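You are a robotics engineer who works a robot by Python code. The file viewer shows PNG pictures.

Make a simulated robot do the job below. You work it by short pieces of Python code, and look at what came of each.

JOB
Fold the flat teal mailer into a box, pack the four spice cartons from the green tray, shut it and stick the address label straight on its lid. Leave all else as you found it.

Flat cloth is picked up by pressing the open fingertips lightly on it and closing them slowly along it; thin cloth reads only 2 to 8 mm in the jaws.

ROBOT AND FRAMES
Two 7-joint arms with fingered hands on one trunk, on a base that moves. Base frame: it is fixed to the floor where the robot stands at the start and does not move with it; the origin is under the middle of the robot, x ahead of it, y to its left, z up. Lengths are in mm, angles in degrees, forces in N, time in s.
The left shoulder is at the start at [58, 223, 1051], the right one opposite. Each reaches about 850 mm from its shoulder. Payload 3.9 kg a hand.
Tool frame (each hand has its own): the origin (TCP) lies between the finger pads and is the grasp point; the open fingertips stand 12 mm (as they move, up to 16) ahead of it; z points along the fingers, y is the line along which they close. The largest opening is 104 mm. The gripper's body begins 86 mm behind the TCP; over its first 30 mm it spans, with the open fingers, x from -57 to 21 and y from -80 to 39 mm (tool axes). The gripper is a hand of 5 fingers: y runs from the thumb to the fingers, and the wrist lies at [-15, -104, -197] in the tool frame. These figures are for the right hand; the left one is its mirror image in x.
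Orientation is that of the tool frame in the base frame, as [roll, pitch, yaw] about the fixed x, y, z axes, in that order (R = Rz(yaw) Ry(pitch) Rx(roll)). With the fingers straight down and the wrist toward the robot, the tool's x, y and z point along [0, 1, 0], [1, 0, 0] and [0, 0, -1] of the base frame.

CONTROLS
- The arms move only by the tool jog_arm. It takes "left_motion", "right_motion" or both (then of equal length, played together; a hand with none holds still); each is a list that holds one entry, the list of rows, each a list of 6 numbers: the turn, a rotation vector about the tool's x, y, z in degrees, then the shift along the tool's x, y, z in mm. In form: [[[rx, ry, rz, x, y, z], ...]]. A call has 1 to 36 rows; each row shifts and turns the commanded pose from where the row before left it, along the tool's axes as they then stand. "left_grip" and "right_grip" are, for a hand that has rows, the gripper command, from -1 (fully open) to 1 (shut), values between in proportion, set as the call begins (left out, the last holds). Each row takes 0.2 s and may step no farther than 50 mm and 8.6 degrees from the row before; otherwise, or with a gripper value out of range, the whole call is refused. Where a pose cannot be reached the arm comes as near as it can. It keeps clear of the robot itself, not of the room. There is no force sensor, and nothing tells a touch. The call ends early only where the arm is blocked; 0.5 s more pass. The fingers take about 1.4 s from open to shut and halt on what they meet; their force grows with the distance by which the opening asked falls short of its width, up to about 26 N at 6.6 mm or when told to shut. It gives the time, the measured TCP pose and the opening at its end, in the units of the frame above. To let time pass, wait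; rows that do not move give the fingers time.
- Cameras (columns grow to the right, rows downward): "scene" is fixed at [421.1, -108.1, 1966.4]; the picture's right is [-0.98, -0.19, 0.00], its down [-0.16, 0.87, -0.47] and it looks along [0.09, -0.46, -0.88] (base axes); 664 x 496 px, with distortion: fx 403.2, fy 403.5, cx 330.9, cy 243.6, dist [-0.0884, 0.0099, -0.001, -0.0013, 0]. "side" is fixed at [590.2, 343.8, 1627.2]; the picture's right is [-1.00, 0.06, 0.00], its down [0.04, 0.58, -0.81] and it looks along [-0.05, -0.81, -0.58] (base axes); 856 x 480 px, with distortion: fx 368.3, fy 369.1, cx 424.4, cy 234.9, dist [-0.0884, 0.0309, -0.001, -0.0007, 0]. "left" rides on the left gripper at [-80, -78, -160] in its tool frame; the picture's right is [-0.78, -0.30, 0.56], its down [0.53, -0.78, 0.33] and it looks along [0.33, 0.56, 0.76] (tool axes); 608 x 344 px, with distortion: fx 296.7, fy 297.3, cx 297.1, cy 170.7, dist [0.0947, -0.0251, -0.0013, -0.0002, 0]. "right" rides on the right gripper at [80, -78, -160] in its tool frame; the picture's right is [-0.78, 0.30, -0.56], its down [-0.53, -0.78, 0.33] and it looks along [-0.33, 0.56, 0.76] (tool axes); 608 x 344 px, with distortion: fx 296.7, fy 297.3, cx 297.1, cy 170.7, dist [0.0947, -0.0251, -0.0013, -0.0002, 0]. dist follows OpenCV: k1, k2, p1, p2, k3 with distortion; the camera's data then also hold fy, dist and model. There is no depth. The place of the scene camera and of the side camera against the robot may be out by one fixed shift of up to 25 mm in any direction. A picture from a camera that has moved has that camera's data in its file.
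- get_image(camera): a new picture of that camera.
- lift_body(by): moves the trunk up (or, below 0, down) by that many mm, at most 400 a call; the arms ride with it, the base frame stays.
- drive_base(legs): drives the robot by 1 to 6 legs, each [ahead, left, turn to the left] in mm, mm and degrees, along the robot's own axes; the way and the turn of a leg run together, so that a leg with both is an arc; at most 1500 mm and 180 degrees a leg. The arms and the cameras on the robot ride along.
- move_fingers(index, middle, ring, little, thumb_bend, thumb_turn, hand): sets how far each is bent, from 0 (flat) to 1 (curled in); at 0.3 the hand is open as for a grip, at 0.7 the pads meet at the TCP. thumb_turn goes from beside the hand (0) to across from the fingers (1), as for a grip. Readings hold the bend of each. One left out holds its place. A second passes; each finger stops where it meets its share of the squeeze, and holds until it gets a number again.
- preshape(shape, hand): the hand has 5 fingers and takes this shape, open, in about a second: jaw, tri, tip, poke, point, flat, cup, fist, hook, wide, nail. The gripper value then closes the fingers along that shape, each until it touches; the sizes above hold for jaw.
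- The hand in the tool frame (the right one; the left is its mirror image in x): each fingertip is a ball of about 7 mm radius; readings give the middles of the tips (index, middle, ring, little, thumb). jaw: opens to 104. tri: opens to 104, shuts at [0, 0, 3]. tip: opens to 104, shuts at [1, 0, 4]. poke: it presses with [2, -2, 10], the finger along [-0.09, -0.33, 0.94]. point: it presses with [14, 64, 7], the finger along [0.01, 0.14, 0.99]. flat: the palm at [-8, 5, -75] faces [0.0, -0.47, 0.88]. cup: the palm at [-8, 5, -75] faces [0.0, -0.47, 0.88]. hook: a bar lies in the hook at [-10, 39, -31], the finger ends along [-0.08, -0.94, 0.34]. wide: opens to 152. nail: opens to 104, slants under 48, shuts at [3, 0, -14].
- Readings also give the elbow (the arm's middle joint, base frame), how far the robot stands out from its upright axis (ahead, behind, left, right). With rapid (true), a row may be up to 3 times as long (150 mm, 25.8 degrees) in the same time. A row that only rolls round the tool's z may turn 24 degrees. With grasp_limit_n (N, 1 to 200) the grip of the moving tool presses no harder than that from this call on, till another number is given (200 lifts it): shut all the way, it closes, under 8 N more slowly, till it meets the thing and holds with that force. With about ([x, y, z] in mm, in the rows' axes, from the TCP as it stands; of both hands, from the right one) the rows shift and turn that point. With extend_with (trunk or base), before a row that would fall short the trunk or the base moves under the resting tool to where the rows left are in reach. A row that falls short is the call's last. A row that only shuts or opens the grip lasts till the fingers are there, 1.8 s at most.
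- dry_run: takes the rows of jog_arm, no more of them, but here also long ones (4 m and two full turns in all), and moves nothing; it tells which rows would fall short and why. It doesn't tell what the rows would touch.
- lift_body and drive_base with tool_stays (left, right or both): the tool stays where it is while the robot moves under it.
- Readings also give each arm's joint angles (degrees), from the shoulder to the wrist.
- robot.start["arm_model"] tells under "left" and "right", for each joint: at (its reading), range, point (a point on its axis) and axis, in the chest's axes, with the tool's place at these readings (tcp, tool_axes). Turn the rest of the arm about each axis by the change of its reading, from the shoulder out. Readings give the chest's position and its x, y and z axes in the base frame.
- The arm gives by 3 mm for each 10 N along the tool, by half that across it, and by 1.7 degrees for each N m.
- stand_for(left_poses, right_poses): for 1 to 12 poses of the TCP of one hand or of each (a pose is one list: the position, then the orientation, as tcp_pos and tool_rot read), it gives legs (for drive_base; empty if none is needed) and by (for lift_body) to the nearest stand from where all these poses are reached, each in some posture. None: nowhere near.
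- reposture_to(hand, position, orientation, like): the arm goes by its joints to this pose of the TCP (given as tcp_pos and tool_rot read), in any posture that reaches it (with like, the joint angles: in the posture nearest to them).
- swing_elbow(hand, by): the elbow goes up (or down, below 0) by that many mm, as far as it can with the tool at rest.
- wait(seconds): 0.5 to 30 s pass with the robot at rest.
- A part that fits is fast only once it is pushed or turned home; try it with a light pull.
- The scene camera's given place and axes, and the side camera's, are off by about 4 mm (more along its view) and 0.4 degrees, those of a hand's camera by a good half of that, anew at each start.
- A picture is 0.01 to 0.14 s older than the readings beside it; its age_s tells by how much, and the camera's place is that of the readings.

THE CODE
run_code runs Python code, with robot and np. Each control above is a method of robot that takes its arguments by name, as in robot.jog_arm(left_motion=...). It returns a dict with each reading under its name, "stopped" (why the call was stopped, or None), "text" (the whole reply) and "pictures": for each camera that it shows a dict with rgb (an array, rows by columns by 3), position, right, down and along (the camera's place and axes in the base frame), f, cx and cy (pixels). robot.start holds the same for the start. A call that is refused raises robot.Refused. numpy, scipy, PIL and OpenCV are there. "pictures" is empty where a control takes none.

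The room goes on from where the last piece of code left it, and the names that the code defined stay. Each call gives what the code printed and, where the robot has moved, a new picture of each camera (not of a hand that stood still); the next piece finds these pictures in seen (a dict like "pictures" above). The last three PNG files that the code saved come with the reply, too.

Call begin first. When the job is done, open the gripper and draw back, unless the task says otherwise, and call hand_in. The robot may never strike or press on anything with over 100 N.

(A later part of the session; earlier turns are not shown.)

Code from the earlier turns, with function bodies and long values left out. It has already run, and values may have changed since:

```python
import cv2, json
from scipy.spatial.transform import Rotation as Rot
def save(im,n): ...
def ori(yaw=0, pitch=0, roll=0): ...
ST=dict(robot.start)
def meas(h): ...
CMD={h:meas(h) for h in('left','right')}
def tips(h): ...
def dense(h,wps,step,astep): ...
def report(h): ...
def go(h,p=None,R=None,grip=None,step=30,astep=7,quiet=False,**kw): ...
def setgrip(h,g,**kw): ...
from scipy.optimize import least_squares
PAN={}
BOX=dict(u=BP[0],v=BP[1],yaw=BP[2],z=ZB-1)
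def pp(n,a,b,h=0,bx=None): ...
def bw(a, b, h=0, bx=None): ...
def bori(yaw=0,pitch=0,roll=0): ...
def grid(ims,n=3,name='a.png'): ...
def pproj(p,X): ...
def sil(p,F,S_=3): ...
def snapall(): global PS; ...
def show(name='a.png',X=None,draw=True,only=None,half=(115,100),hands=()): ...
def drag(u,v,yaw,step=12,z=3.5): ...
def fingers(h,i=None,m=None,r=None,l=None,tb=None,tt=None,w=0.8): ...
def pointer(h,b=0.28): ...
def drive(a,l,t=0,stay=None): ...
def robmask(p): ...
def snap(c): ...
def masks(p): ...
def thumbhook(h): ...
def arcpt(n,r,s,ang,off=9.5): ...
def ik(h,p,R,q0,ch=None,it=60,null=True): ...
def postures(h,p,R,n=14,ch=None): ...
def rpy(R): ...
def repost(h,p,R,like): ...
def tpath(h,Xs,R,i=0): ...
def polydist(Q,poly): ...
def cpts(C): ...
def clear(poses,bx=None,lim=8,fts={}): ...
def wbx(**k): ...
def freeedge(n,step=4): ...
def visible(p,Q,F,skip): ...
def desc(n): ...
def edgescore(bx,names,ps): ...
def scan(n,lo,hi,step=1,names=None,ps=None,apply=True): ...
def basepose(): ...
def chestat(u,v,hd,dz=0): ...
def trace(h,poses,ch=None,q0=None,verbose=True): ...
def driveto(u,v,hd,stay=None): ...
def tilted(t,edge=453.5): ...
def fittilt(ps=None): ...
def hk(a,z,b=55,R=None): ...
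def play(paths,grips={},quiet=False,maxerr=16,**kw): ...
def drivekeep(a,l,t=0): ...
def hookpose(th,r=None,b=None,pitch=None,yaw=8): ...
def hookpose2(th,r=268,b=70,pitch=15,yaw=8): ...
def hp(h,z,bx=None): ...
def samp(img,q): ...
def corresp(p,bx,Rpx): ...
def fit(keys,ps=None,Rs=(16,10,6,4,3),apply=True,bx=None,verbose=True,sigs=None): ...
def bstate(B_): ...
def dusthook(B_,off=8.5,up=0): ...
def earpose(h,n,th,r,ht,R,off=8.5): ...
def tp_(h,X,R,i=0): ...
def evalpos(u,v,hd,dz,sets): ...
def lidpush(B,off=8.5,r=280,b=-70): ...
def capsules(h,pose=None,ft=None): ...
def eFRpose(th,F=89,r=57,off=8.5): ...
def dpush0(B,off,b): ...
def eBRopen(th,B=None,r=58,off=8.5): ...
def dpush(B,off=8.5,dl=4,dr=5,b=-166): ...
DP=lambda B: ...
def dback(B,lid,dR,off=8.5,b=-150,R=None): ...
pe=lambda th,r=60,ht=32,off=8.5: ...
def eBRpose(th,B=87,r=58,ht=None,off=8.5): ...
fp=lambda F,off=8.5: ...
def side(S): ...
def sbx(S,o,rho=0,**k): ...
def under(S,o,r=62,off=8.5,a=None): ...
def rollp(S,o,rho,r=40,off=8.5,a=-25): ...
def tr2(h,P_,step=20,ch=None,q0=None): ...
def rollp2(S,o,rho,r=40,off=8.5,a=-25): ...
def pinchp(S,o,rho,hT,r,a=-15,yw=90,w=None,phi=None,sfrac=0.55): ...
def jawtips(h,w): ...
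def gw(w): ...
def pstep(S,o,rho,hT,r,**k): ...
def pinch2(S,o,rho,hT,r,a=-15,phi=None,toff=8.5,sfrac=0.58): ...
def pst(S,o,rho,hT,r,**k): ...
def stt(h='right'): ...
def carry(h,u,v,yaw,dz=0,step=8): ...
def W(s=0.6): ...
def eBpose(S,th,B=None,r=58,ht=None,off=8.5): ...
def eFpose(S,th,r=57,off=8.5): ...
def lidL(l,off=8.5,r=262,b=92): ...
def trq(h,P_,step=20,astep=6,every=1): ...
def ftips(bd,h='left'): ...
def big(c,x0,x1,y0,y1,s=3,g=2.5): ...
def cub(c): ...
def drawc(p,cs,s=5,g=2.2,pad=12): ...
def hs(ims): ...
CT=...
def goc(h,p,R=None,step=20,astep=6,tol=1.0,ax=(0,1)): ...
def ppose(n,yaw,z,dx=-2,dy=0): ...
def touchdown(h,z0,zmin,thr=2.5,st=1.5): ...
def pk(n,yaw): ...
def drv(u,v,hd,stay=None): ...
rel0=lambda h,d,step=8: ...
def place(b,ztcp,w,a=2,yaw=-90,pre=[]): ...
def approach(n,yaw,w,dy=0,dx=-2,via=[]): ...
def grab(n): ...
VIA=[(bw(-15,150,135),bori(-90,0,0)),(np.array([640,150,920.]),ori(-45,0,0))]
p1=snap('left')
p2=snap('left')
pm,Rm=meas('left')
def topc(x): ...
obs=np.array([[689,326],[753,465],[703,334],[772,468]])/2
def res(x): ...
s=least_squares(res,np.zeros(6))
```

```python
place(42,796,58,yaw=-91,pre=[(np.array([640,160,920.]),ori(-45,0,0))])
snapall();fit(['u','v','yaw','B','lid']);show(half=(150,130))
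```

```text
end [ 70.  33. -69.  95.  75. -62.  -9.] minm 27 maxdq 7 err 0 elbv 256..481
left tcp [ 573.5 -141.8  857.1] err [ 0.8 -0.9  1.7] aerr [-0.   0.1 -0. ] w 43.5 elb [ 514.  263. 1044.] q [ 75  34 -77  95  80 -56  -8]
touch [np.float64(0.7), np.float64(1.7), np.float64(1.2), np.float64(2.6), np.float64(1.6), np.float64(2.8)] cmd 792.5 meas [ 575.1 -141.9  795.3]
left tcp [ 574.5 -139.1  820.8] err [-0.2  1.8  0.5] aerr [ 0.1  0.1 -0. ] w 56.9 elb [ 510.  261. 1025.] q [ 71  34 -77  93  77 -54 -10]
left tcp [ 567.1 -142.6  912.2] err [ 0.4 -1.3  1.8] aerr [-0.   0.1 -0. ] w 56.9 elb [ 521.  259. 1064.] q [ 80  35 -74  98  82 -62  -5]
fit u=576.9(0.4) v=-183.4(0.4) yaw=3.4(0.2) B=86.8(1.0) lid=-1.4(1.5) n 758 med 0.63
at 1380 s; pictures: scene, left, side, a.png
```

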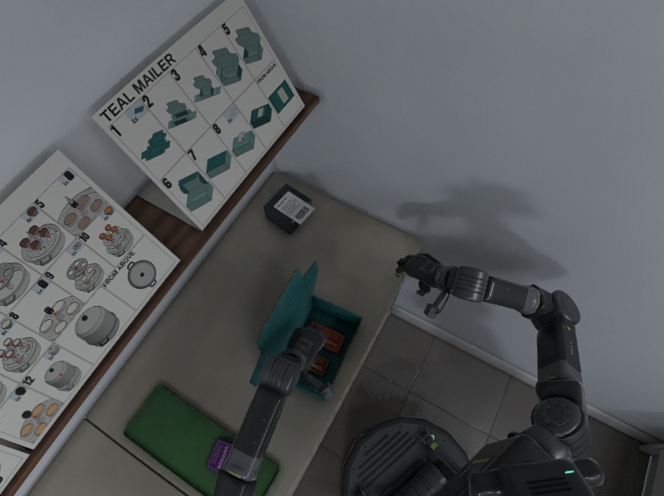

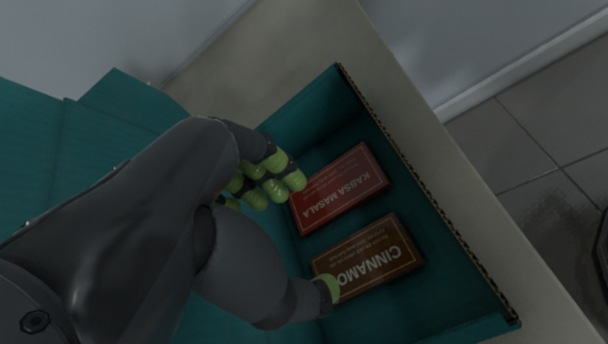

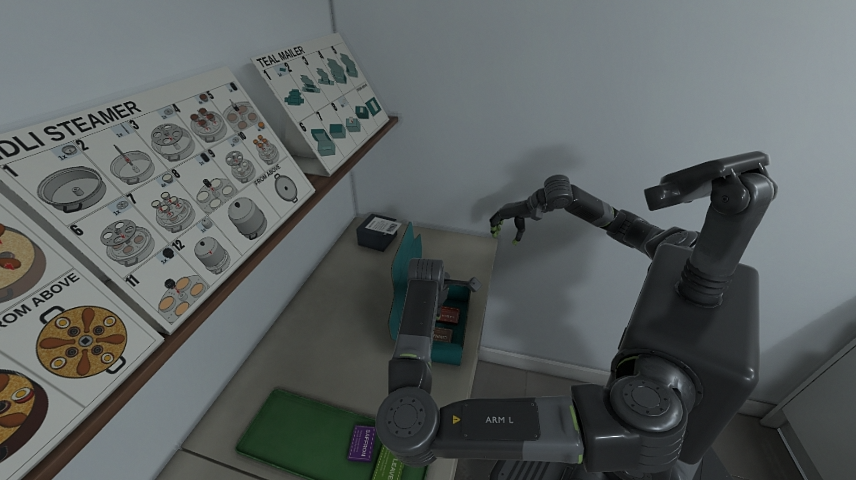

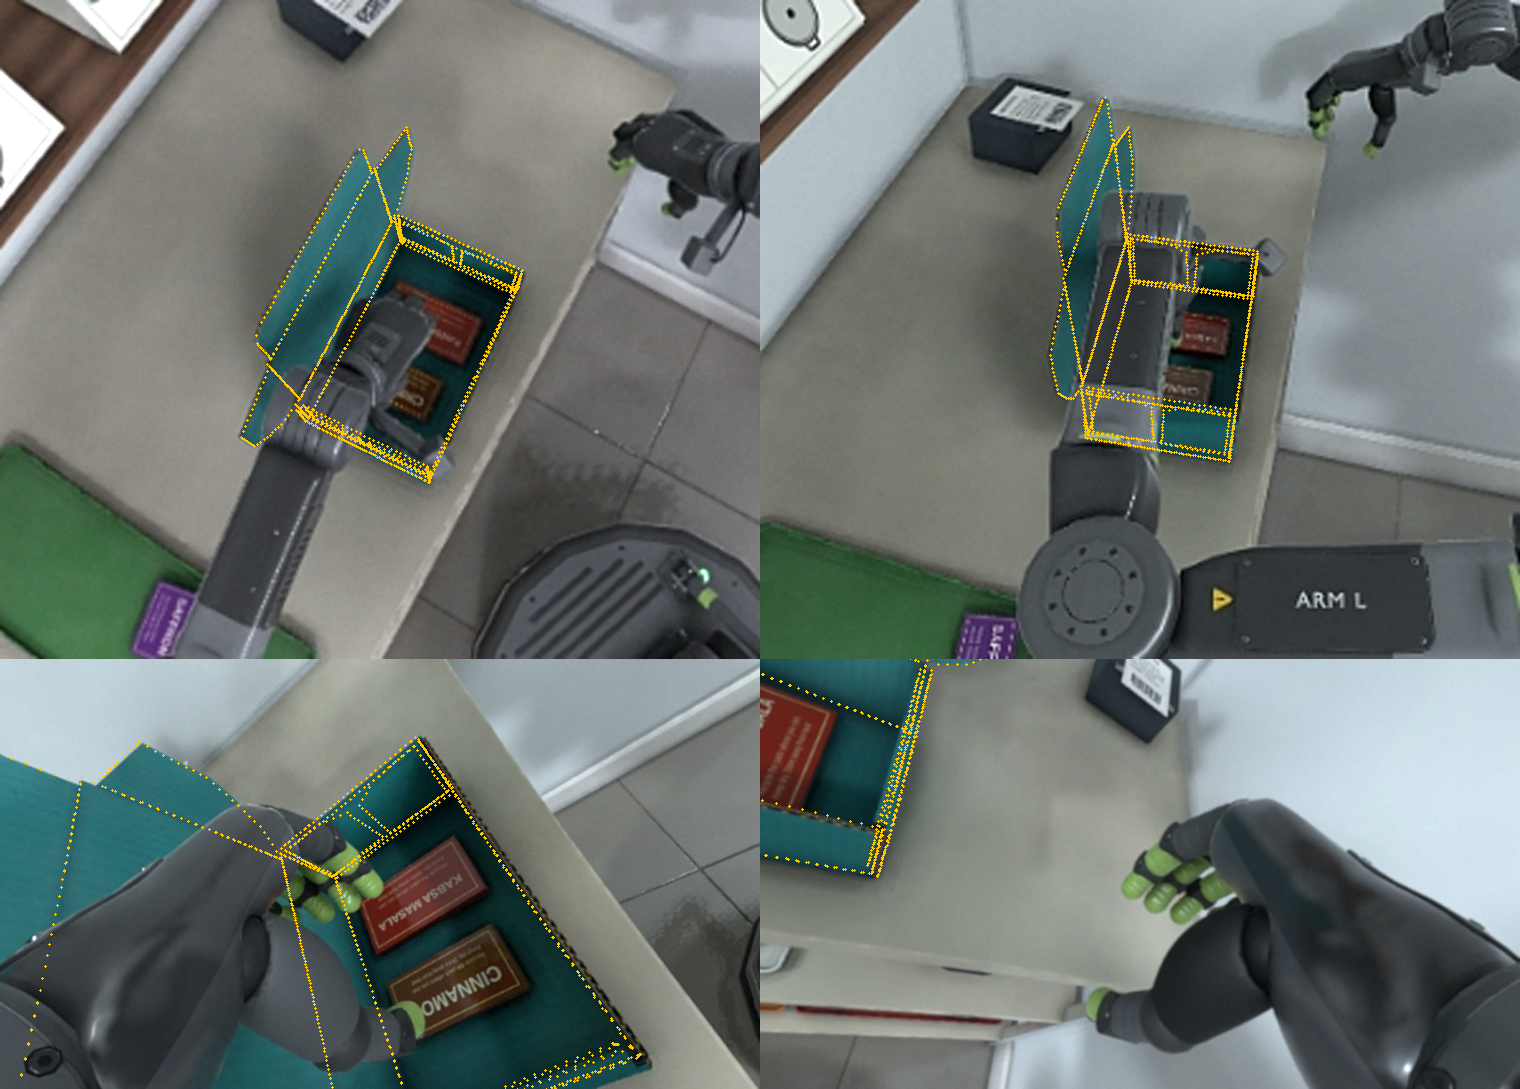

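```python
BOX.update(u=575,B=85.2,lid=0)
play({'left':dense('left',[(bw(-15,150,135),bori(-90,0,0)),(np.array([640,150,920.]),ori(-45,0,0))],25,6)})
drv(40,-10,-18,'left');report('right')
approach('saf',9,60,dy=2,dx=-3)
```

```text
left tcp [638.9 149.  921.3] err [-1.1 -1.   1.3] aerr [-0.1 -0.   0. ] w 56.9 elb [ 395.  473. 1111.] q [ 74  80 -69 115  79 -56  14]
drive None [ 36.9 -15.6 -18.1]
right tcp [ 411.1 -418.3  960.6] err [0. 0. 0.] aerr [0. 0. 0.] w 49.7 elb [  59. -530. 1002.] q [ 48  55 -28 123  50 -88  39]
end [ 58.  62. -66.  98.  38. -68.  70.] minm 40 maxdq 8 err 0 elbv 411..436
left tcp [666.9 191.9 869.7] err [ 1.   1.6 -0.3] aerr [-0.1 -0.3  0. ] w 58.3 elb [ 363.  424. 1069.] q [ 69  65 -69 102  46 -74  67]
left tcp [668.3 191.  814.5] err [3.2 1.5 0.5] aerr [-0.1 -0.  -0. ] w 58.3 elb [ 365.  417. 1057.] q [ 64  63 -72  99  41 -67  71]
[[705.0, 190.0, 811.0], [703.0, 208.0, 810.0], [700.0, 223.0, 815.0], [702.0, 240.0, 826.0], [630.0, 185.0, 811.0]]
at 1392 s; pictures: scene, right, left, side, a.png
```

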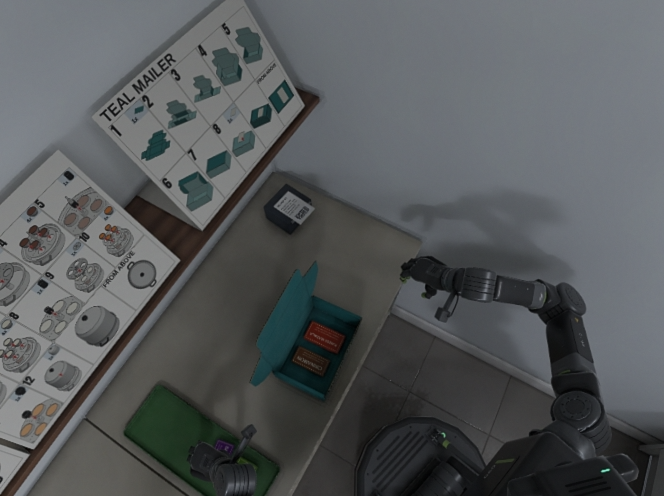

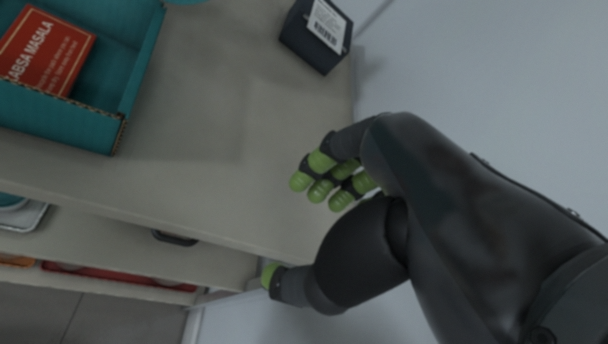

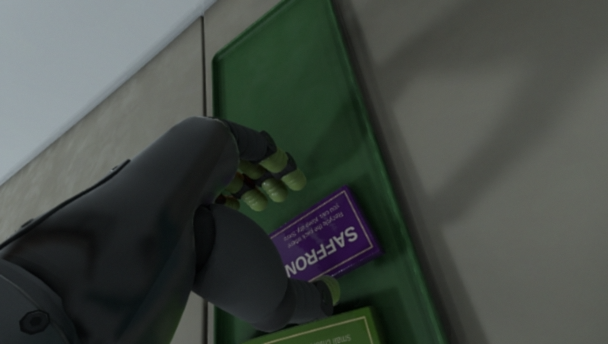

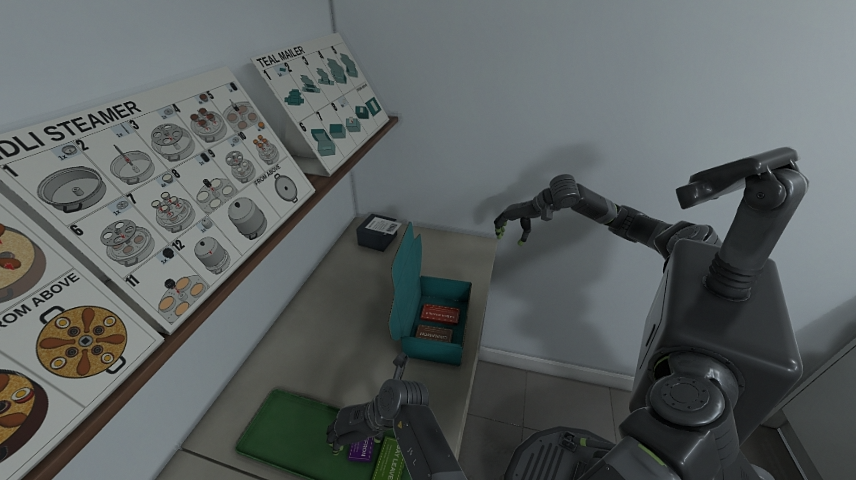

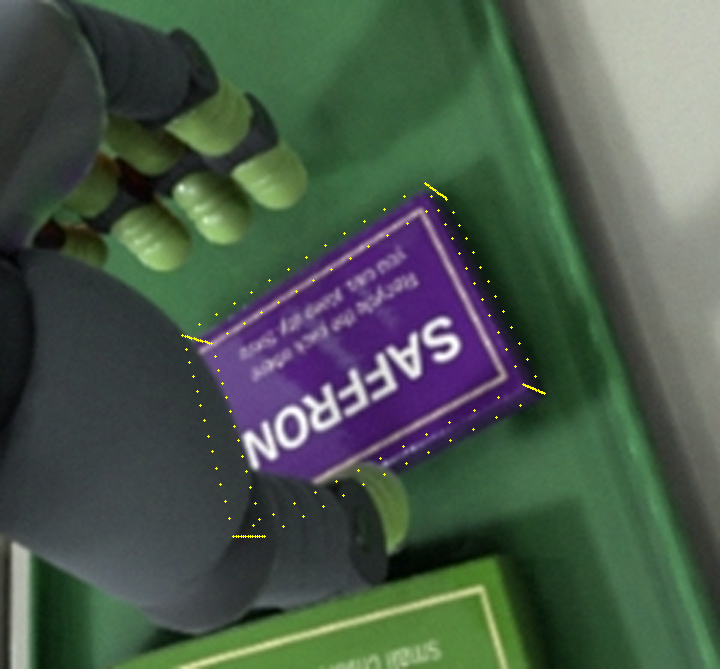

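```python
grab('saf')
```

```text
touch [np.float64(-1.0), np.float64(-0.5), np.float64(-0.8), np.float64(-0.3), np.float64(1.2), np.float64(2.7)] cmd 793.5 meas [665.1 189.5 796.2]
left tcp [666.2 190.1 795.7] err [ 1.   0.6 -0.8] aerr [-0.1 -0.   0.2] w 43.7 elb [ 361.  411. 1050.] q [ 62  63 -73  98  39 -66  72]
left tcp [667.  189.7 816.1] err [ 1.9  0.2 -0.4] aerr [-0.1  0.1  0.2] w 43.5 elb [ 363.  416. 1054.] q [ 64  63 -72  99  41 -68  71]
left tcp [666.3 188.4 905.6] err [ 1.2 -1.1 -0.9] aerr [-0.1 -0.   0.2] w 43.5 elb [ 364.  422. 1083.] q [ 74  65 -68 103  49 -78  65]
at 1400 s; pictures: scene, left, side, a.png
```

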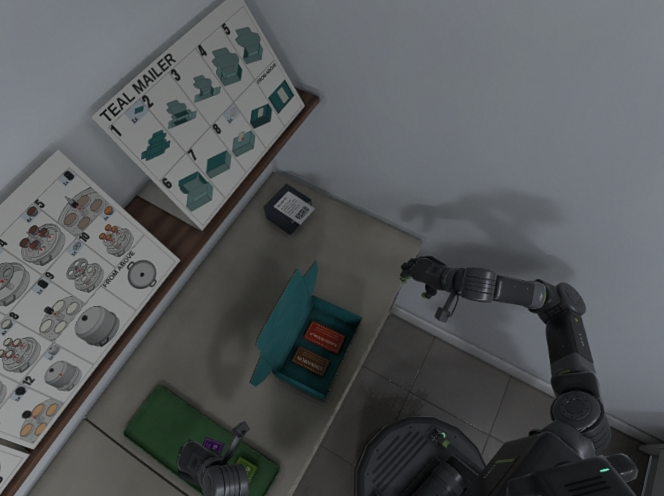

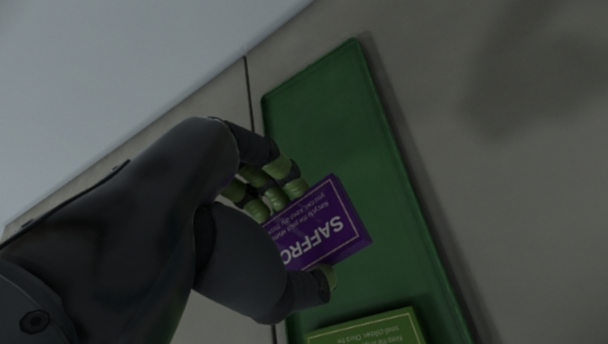

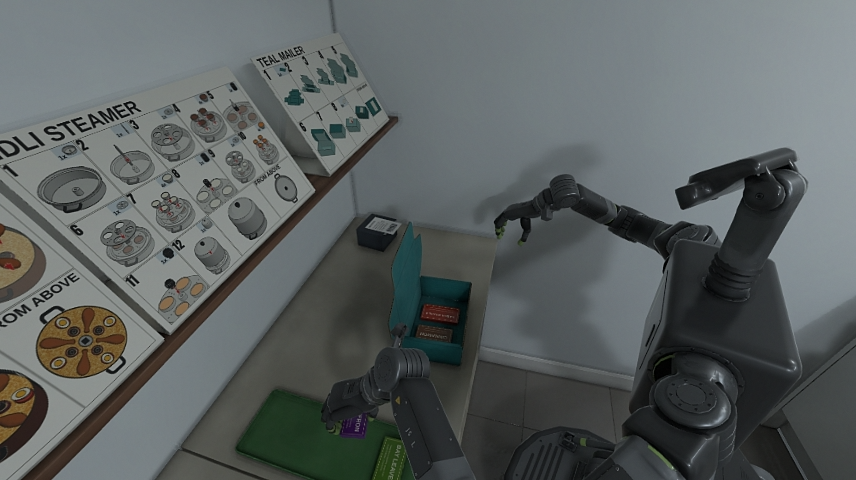

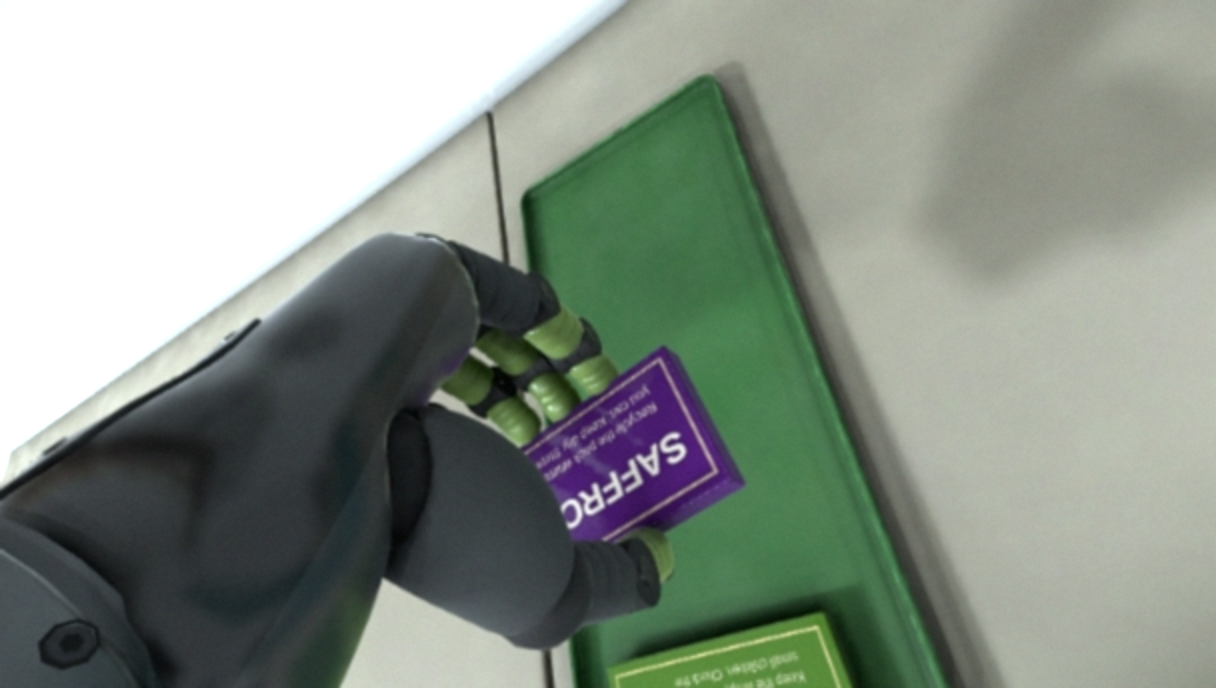

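```python
place(-38,808.5,58,yaw=-91,a=2,pre=[(np.array([620,140,920.]),ori(-45,0,0))])
snapall();fit(['u','v','yaw'],apply=False);show('b.png',half=(150,130),draw=False)
approach('bay',1,68,dy=0,via=[(bw(-15,150,135),bori(-90,0,0)),(np.array([620,150,920.]),ori(-45,0,0))])
```

```text
end [ 74.  13. -68.  66.  80. -63. -25.] minm 36 maxdq 7 err 0 elbv 149..440
left tcp [ 578.4 -222.   857.4] err [ 1.2 -0.6  2. ] aerr [-0.2  0.2  0.2] w 42.9 elb [ 451.  156. 1043.] q [ 78  15 -74  66  85 -59 -24]
touch [np.float64(-0.1), np.float64(-0.1), np.float64(-0.2), np.float64(-0.1), np.float64(-0.3), np.float64(1.0), np.float64(2.3)] cmd 803.5 meas [ 580.2 -221.2  805.8]
left tcp [ 579.5 -221.2  830.8] err [1.2 0.1 0. ] aerr [-0.2 -0.   0.1] w 56.9 elb [ 447.  156. 1032.] q [ 76  15 -76  65  85 -56 -26]
left tcp [ 572.7 -220.1  911.4] err [1.5 1.6 1. ] aerr [-0.2 -0.   0.1] w 56.9 elb [ 460.  161. 1069.] q [ 82  16 -72  70  86 -64 -20]
fit u=576.1(0.3) v=-183.2(0.5) yaw=3.5(0.2) n 737 med 1.0
end [ 43.  75. -58. 115.  36. -62.  69.] minm 24 maxdq 8 err 0 elbv 174..469
left tcp [588.9 217.5 870.7] err [0.3 2.2 0.7] aerr [-0.1  0.3 -0. ] w 67.2 elb [ 302.  469. 1096.] q [ 63  80 -68 119  48 -67  66]
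left tcp [590.5 215.6 813.1] err [ 1.6  1.2 -0.9] aerr [-0.1  0.4 -0. ] w 67.2 elb [ 308.  467. 1081.] q [ 62  78 -76 116  40 -61  71]
[[631.0, 210.0, 809.0], [631.0, 227.0, 809.0], [632.0, 243.0, 813.0], [630.0, 258.0, 825.0], [548.0, 214.0, 810.0]]
at 1425 s; pictures: scene, left, side, b.png, a.png
```

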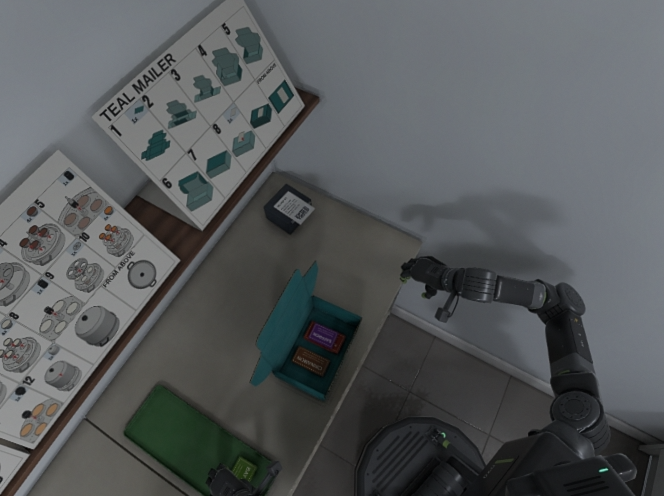

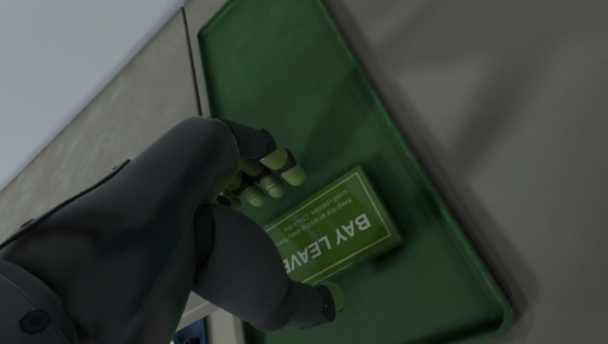

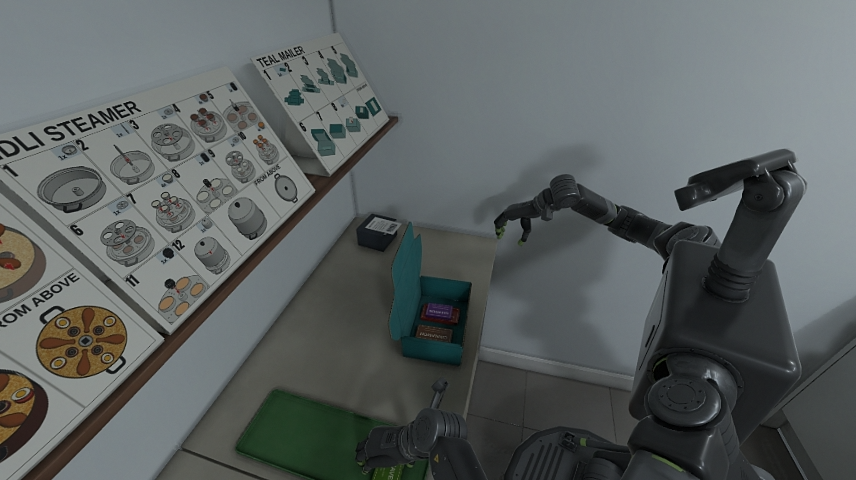

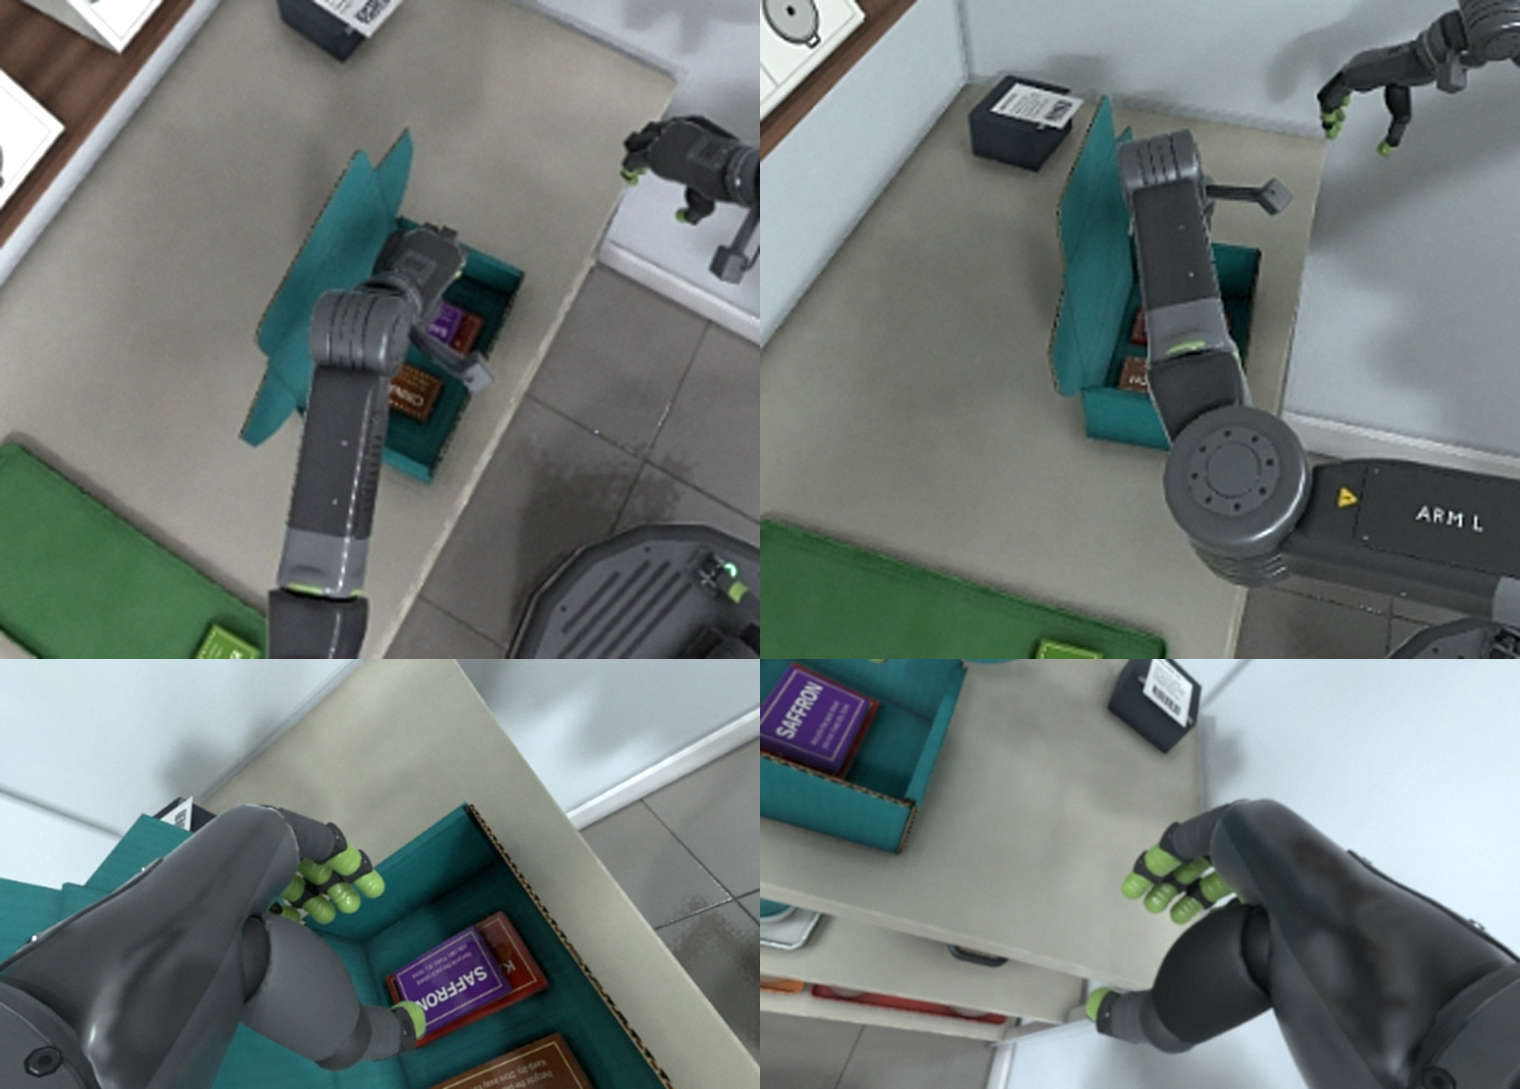

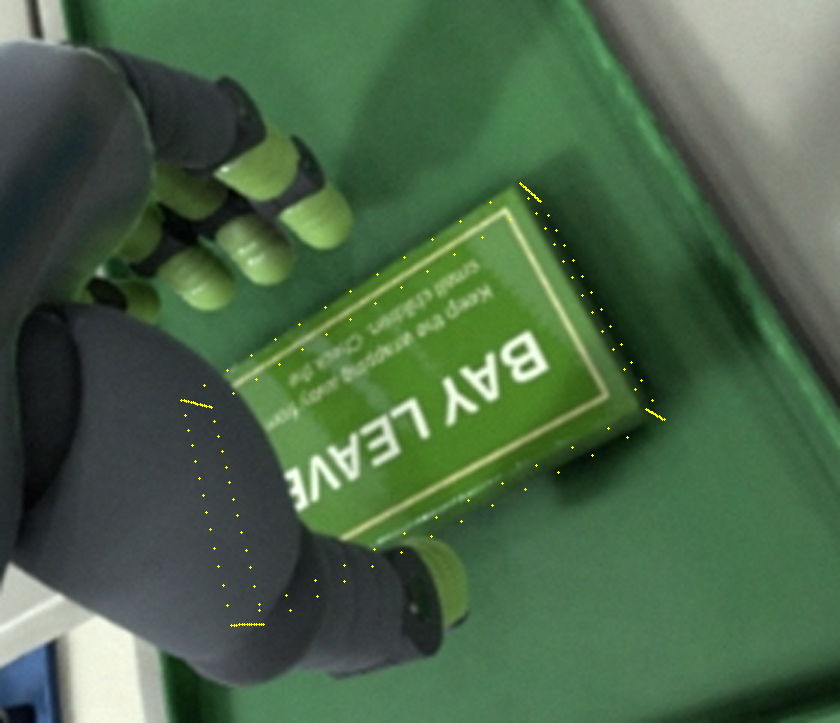

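```python
rel0('left',[0,2,0],3);grab('bay')
```

```text
left tcp [589.6 217.5 813.9] err [ 0.7  1.1 -0.1] aerr [-0.   0.3  0.1] w 67.2 elb [ 307.  464. 1087.] q [ 62  78 -76 116  41 -61  71]
touch [np.float64(-0.7), np.float64(-0.6), np.float64(-0.6), np.float64(-1.0), np.float64(0.7), np.float64(2.0), np.float64(2.9)] cmd 792.0 meas [590.1 216.2 794.9]
left tcp [590.  216.1 794.7] err [ 1.  -0.4 -0.5] aerr [ 0.  -0.2 -0.2] w 53.2 elb [ 311.  464. 1079.] q [ 60  77 -76 114  37 -59  73]
left tcp [588.3 217.8 813.3] err [-0.6  1.4 -1.9] aerr [-0.   0.2  0. ] w 49.7 elb [ 307.  464. 1082.] q [ 61  78 -75 116  40 -61  71]
left tcp [591.  215.7 903.7] err [ 2.1 -0.7 -1.5] aerr [-0.   0.2  0. ] w 49.7 elb [ 298.  471. 1104.] q [ 69  80 -67 120  53 -71  63]
at 1435 s; pictures: scene, left, side, a.png
```

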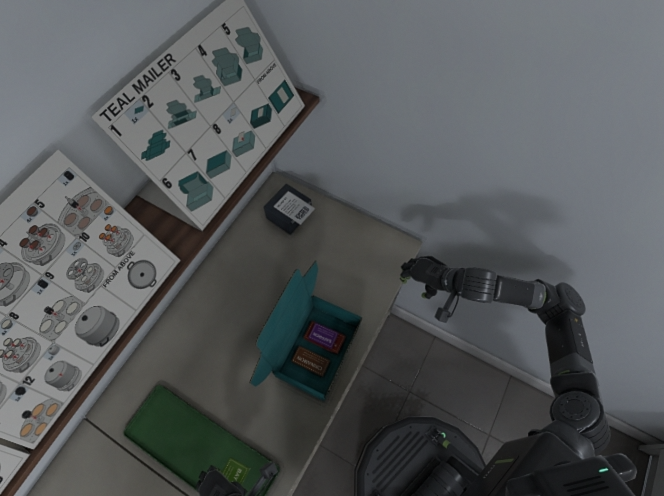

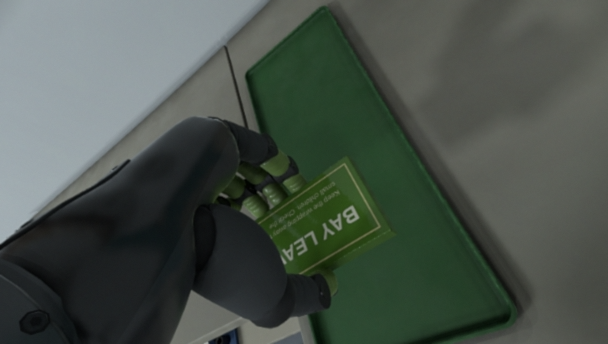

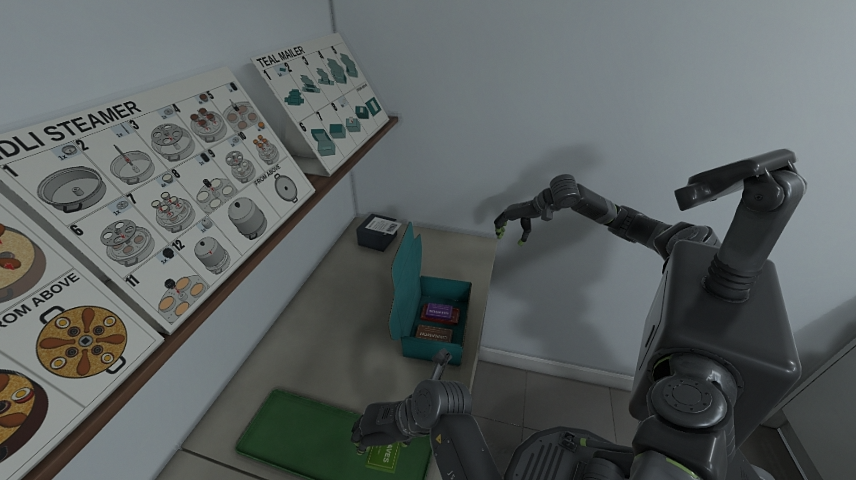

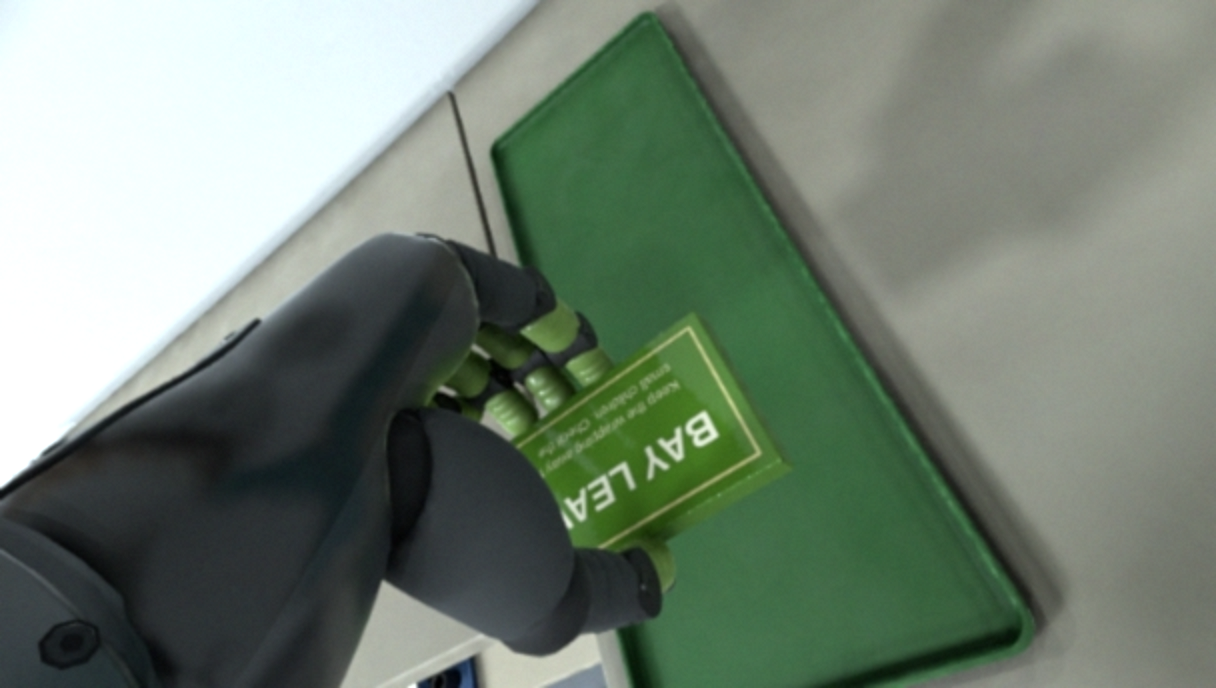

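```python
place(43,807.5,62,yaw=-91,a=2,pre=[(np.array([620,140,920.]),ori(-45,0,0))])
play({'left':dense('left',[(bw(-25,150,140),bori(-80,0,0)),(bw(-70,220,160),bori(-40,0,0))],25,6)})
snapall();fit(['u','v','yaw','B','lid','F','tuck','dL','dR']);show(half=(150,130),draw=False)
for n in ('lid','tuck','dL','B','F'): print(n,np.round(PAN[n]['poly'],1).tolist())
```

```text
end [ 71.  27. -66.  81.  81. -64. -24.] minm 24 maxdq 7 err 0 elbv 231..471
left tcp [ 574.8 -141.5  855.9] err [ 2.4 -1.   0.5] aerr [-0.1  0.2  0.3] w 49.8 elb [ 451.  235. 1040.] q [ 75  29 -74  80  87 -60 -24]
touch [np.float64(-0.4), np.float64(0.7), np.float64(-1.5), np.float64(-0.6), np.float64(0.6), np.float64(2.1)] cmd 804.0 meas [ 573.7 -141.5  806.1]
left tcp [ 574.  -141.   831.7] err [1.7 0.2 0.6] aerr [-0.   0.2  0.3] w 61.6 elb [ 441.  237. 1023.] q [ 72  28 -73  80  85 -58 -25]
left tcp [ 566.6 -141.4  911.6] err [ 0.1 -0.6  1.2] aerr [-0.   0.2  0.3] w 61.6 elb [ 454.  240. 1061.] q [ 80  30 -71  84  88 -64 -19]
left tcp [493.8  31.8 944.6] err [ 1.7 -0.3 -0.8] aerr [-0.3  0.1 -0.1] w 61.6 elb [ 383.  404. 1091.] q [ 79  62 -70 132  60 -76  51]
fit u=578.2(0.7) v=-182.1(0.3) yaw=3.2(0.2) B=87.6(1.4) lid=-2.1(2.0) F=88.0(0.8) tuck=-1.0(1.8) dL=1.7(1.7) dR=0.7(1.9) n 963 med 0.6
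lid [[152.5, -110.0, 0.0], [152.5, 110.0, 0.0], [302.0, 110.0, 0.0], [302.0, -110.0, 0.0]]
tuck [[302.0, -104.0, 0.0], [302.0, 104.0, 0.0], [354.0, 104.0, 0.0], [366.0, 99.0, 0.0], [370.0, 88.0, 0.0], [370.0, -88.0, 0.0], [366.0, -99.0, 0.0], [354.0, -104.0, 0.0]]
dL [[155.0, 110.0, 0.0], [159.0, 125.0, 0.0], [170.0, 143.0, 0.0], [190.0, 159.0, 0.0], [219.0, 177.0, 0.0], [272.0, 177.0, 0.0], [295.0, 110.0, 0.0]]
B [[76.0, -117.0, 0.0], [76.0, 117.0, 0.0], [152.5, 117.0, 0.0], [152.5, -117.0, 0.0]]
F [[-76.0, -117.0, 0.0], [-76.0, 117.0, 0.0], [-153.0, 117.0, 0.0], [-153.0, 11.0, 0.0], [-146.0, 8.0, 0.0], [-143.0, 0.0, 0.0], [-146.0, -8.0, 0.0], [-153.0, -11.0, 0.0], [-153.0, -117.0, 0.0]]
at 1455 s; pictures: scene, left, side, a.png
```

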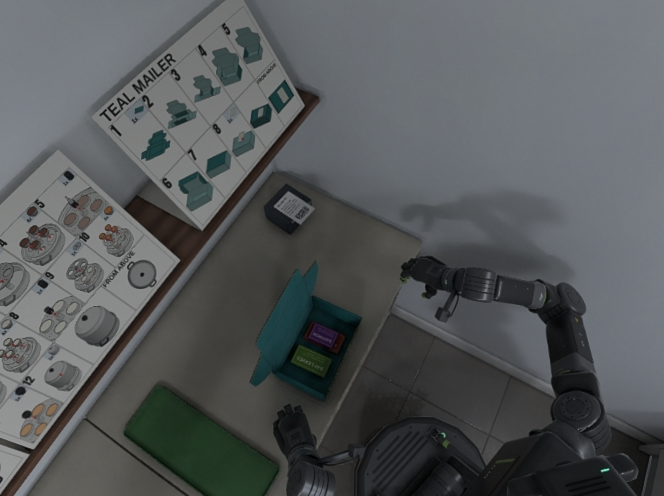

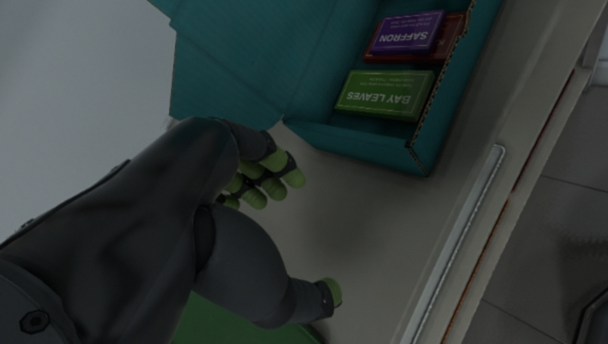

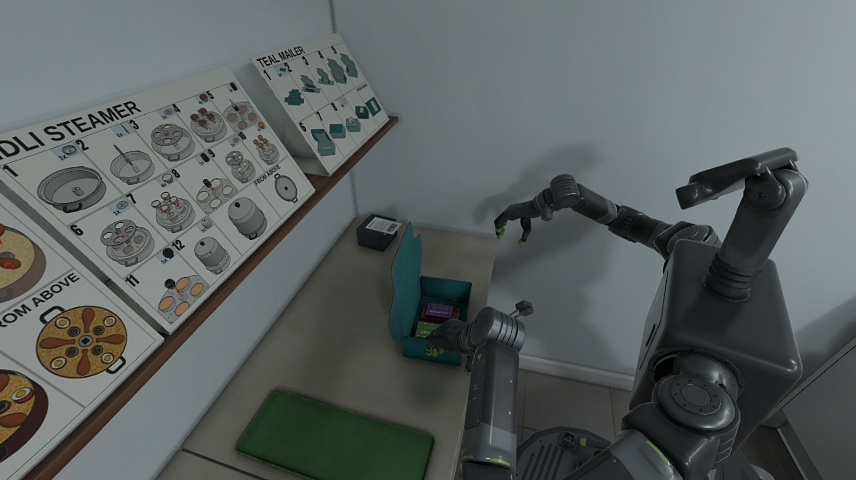

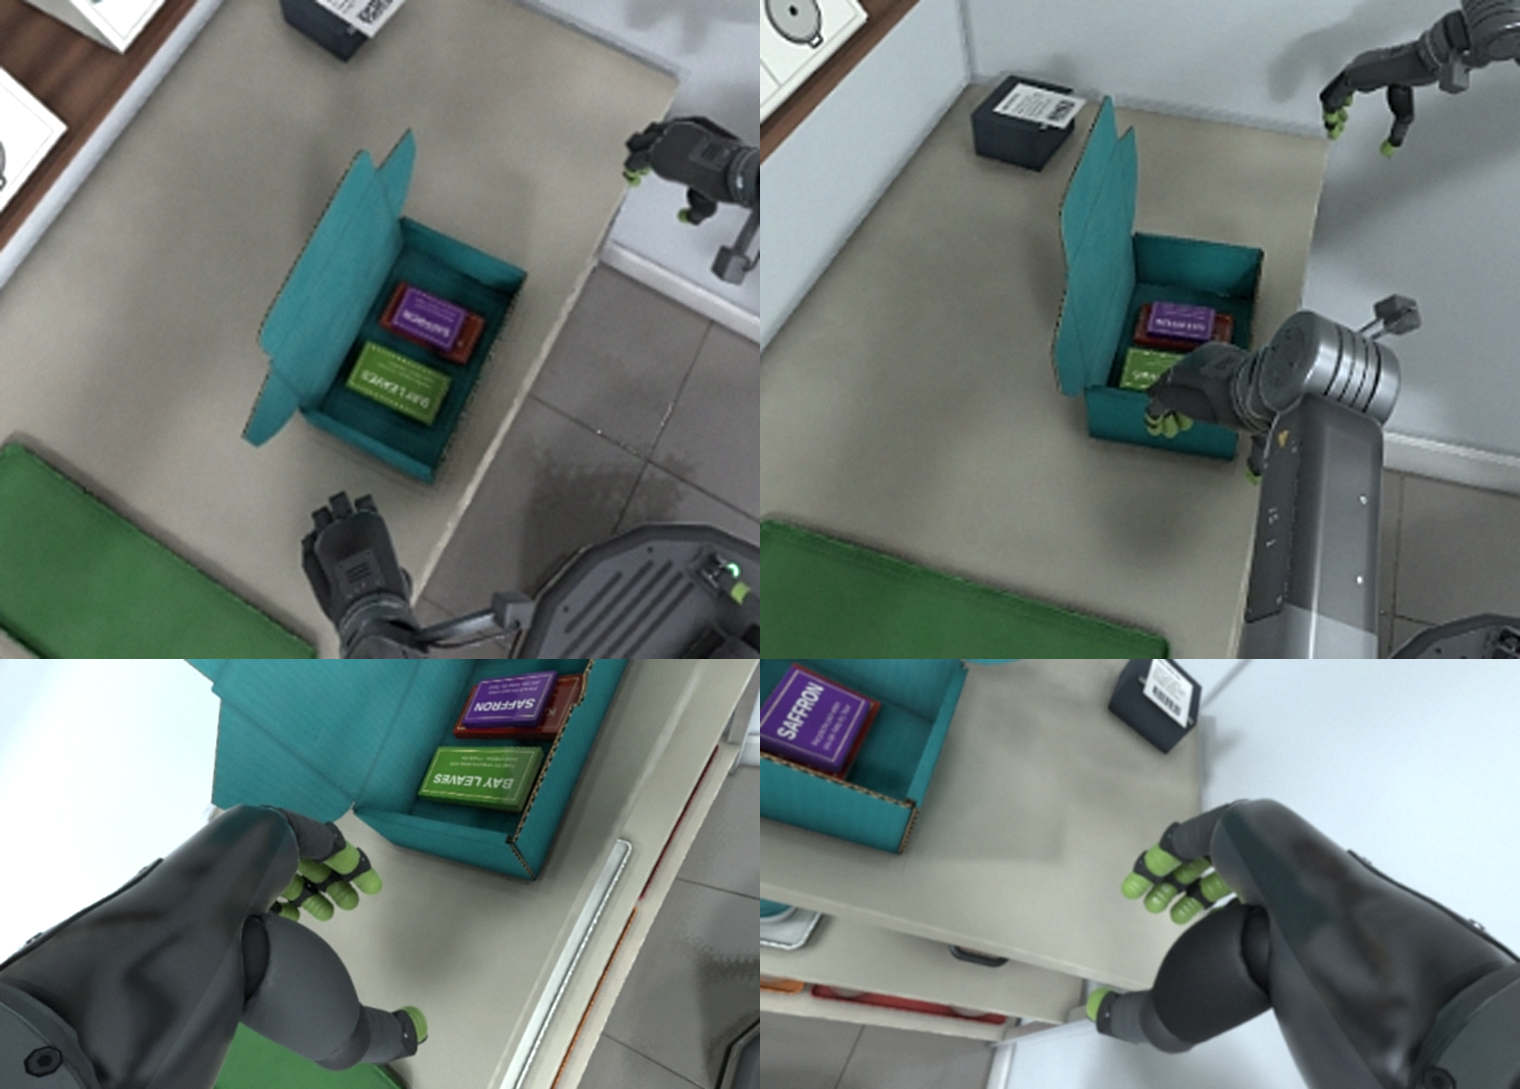

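```python
BOX.update(u=575.5,v=-182.8,yaw=3.3,B=85.3,lid=0,F=88.3,tuck=-0.5,dL=1,dR=0.5)
PT={'right':np.array([[12,63,0],[-11,30,-25],[-27,30,-25],[-43,30,-28],[18,31,-27.]])}
PT['left']=PT['right']*[-1,1,1]
def tpf(h,X,R): return (X-R@PT[h][0],R)
def holdp(h,b,rt=35,bx=None,dz=0):
    bx=bx or BOX;ang=bx['B']+bx['lid']+bx['tuck'];R=bori(0,ang-90,0)
    return (pp('tuck',302+rt+dz,b,0,bx)-R@[0,0,3],R)
def dpose(S,th,d=52,la=252,off=8.5,bx=None):
    h,sg=side(S);bx=dict(bx or BOX);bx['d'+S]=max(th,0)
    roll=np.interp(th,[0,30,80,140],[42,40,26,16]);pit=np.interp(th,[0,45,90,140],[-10,-12,-10,0])
    return tpf(h,pp('d'+S,la,sg*(110+d),-off,bx),bori(0,pit,-sg*roll)),bx
for S_ in 'LR':
    h,sg=side(S_);o='right' if h=='left' else 'left';H=holdp(o,-sg*45)
    for th in (0,20,45,70,90,110,137):
        po,bx=dpose(S_,th);print(S_,th,clear({h:po},bx,8,{h:PT[h]}),clear({h:po,o:H},bx,-20,{h:PT[h],o:jawtips(o,3)}))
def tuckp(h,b,th,lid=0,rt=45):
    return holdp(h,b,rt,wbx(tuck=th,lid=lid))
sets={'HR':('right',[holdp('right',-45,dz=70),holdp('right',-45)]),'HL':('left',[holdp('left',45,dz=70),holdp('left',45)]),
'dL':('left',[dpose('L',t)[0] for t in range(0,141,20)]),'dR':('right',[dpose('R',t)[0] for t in range(0,141,20)]),
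'tL':('left',[tuckp('left',30,t,-t*0.15) for t in range(0,111,10)]),'tR':('right',[tuckp('right',-30,t,-t*0.15) for t in range(0,111,10)])}
for u,v,hd in [(0,-100,0),(40,-100,0),(0,-130,5),(40,-130,5),(40,-60,-8),(80,-100,0)]: evalpos(u,v,hd,0,sets)
```

```text
L 0 l.f0-dL:0 HANDS cam-cam:174
L 20 l.f0-dL:-1 l.th-dL:6 HANDS cam-cam:173
L 45 l.f0-dL:0 l.th-dL:6 HANDS cam-cam:154
L 70 l.f0-dL:0 HANDS cam-cam:127
L 90 l.f0-dL:-1 HANDS cam-cam:108
L 110 l.f0-dL:0 HANDS cam-cam:102
L 137 l.f0-dL:-1 HANDS cam-cam:101
R 0 r.f0-dR:-1 HANDS cam-cam:174
R 20 r.f0-dR:0 r.th-dR:6 HANDS cam-cam:173
R 45 r.f0-dR:-1 r.th-dR:6 HANDS cam-cam:154
R 70 r.f0-dR:-1 HANDS cam-cam:127
R 90 r.f0-dR:-1 HANDS cam-cam:108
R 110 r.f0-dR:-1 HANDS cam-cam:102
R 137 r.f0-dR:-1 HANDS cam-cam:101
(0, -100, 0, 0)  HR:e0 m32 ev-403| HL:e507 m0 ev-4| dL:e0 m40 ev324| dR:e0 m41 ev-567| tL:e0 m7 ev138| tR:e0 m36 ev-484|
(40, -100, 0, 0)  HR:e0 m32 ev-440| HL:e0 m17 ev105| dL:e0 m36 ev346| dR:e0 m34 ev-588| tL:e0 m19 ev151| tR:e0 m31 ev-502|
(0, -130, 5, 0)  HR:e0 m31 ev-429| HL:e70 m0 ev-18| dL:e0 m43 ev297| dR:e0 m39 ev-595| tL:e599 m0 ev51| tR:e0 m35 ev-500|
(40, -130, 5, 0)  HR:e0 m30 ev-461| HL:e0 m13 ev87| dL:e0 m38 ev321| dR:e0 m29 ev-615| tL:e0 m16 ev144| tR:e0 m28 ev-515|
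(40, -60, -8, 0)  HR:e0 m33 ev-400| HL:e0 m23 ev128| dL:e0 m31 ev376| dR:e0 m38 ev-545| tL:e0 m21 ev156| tR:e0 m36 ev-475|
(80, -100, 0, 0)  HR:e0 m31 ev-467| HL:e0 m24 ev135| dL:e0 m27 ev364| dR:e0 m25 ev-605| tL:e0 m19 ev157| tR:e0 m22 ev-516|
at 1455 s; pictures: none, as the robot has not moved
```

```python
for u,v,hd in [(37,-15.6,-18),(60,-45,-10),(70,-45,-13)]: evalpos(u,v,hd,0,sets)
report('left');report('right')
```

```text
(37, -15.6, -18, 0)  HR:e0 m16 ev-329| HL:e0 m25 ev147| dL:e0 m25 ev402| dR:e0 m12 ev-486| tL:e0 m14 ev158| tR:e0 m24 ev-433|
(60, -45, -10, 0)  HR:e0 m33 ev-406| HL:e0 m26 ev145| dL:e0 m26 ev393| dR:e0 m38 ev-540| tL:e0 m15 ev158| tR:e0 m33 ev-475|
(70, -45, -13, 0)  HR:e0 m34 ev-404| HL:e0 m25 ev155| dL:e0 m21 ev400| dR:e0 m37 ev-539| tL:e0 m11 ev159| tR:e0 m33 ev-474|
left tcp [493.8  31.8 944.6] err [ 1.7 -0.3 -0.8] aerr [-0.3  0.1 -0.1] w 61.6 elb [ 383.  404. 1091.] q [ 79  62 -70 132  60 -76  51]
right tcp [ 409.8 -418.7  962.5] err [-1.3 -0.3  1.9] aerr [-0.  -0.1 -0. ] w 49.7 elb [  52. -535. 1002.] q [ 48  55 -28 123  50 -88  39]
at 1455 s; pictures: none, as the robot has not moved
```

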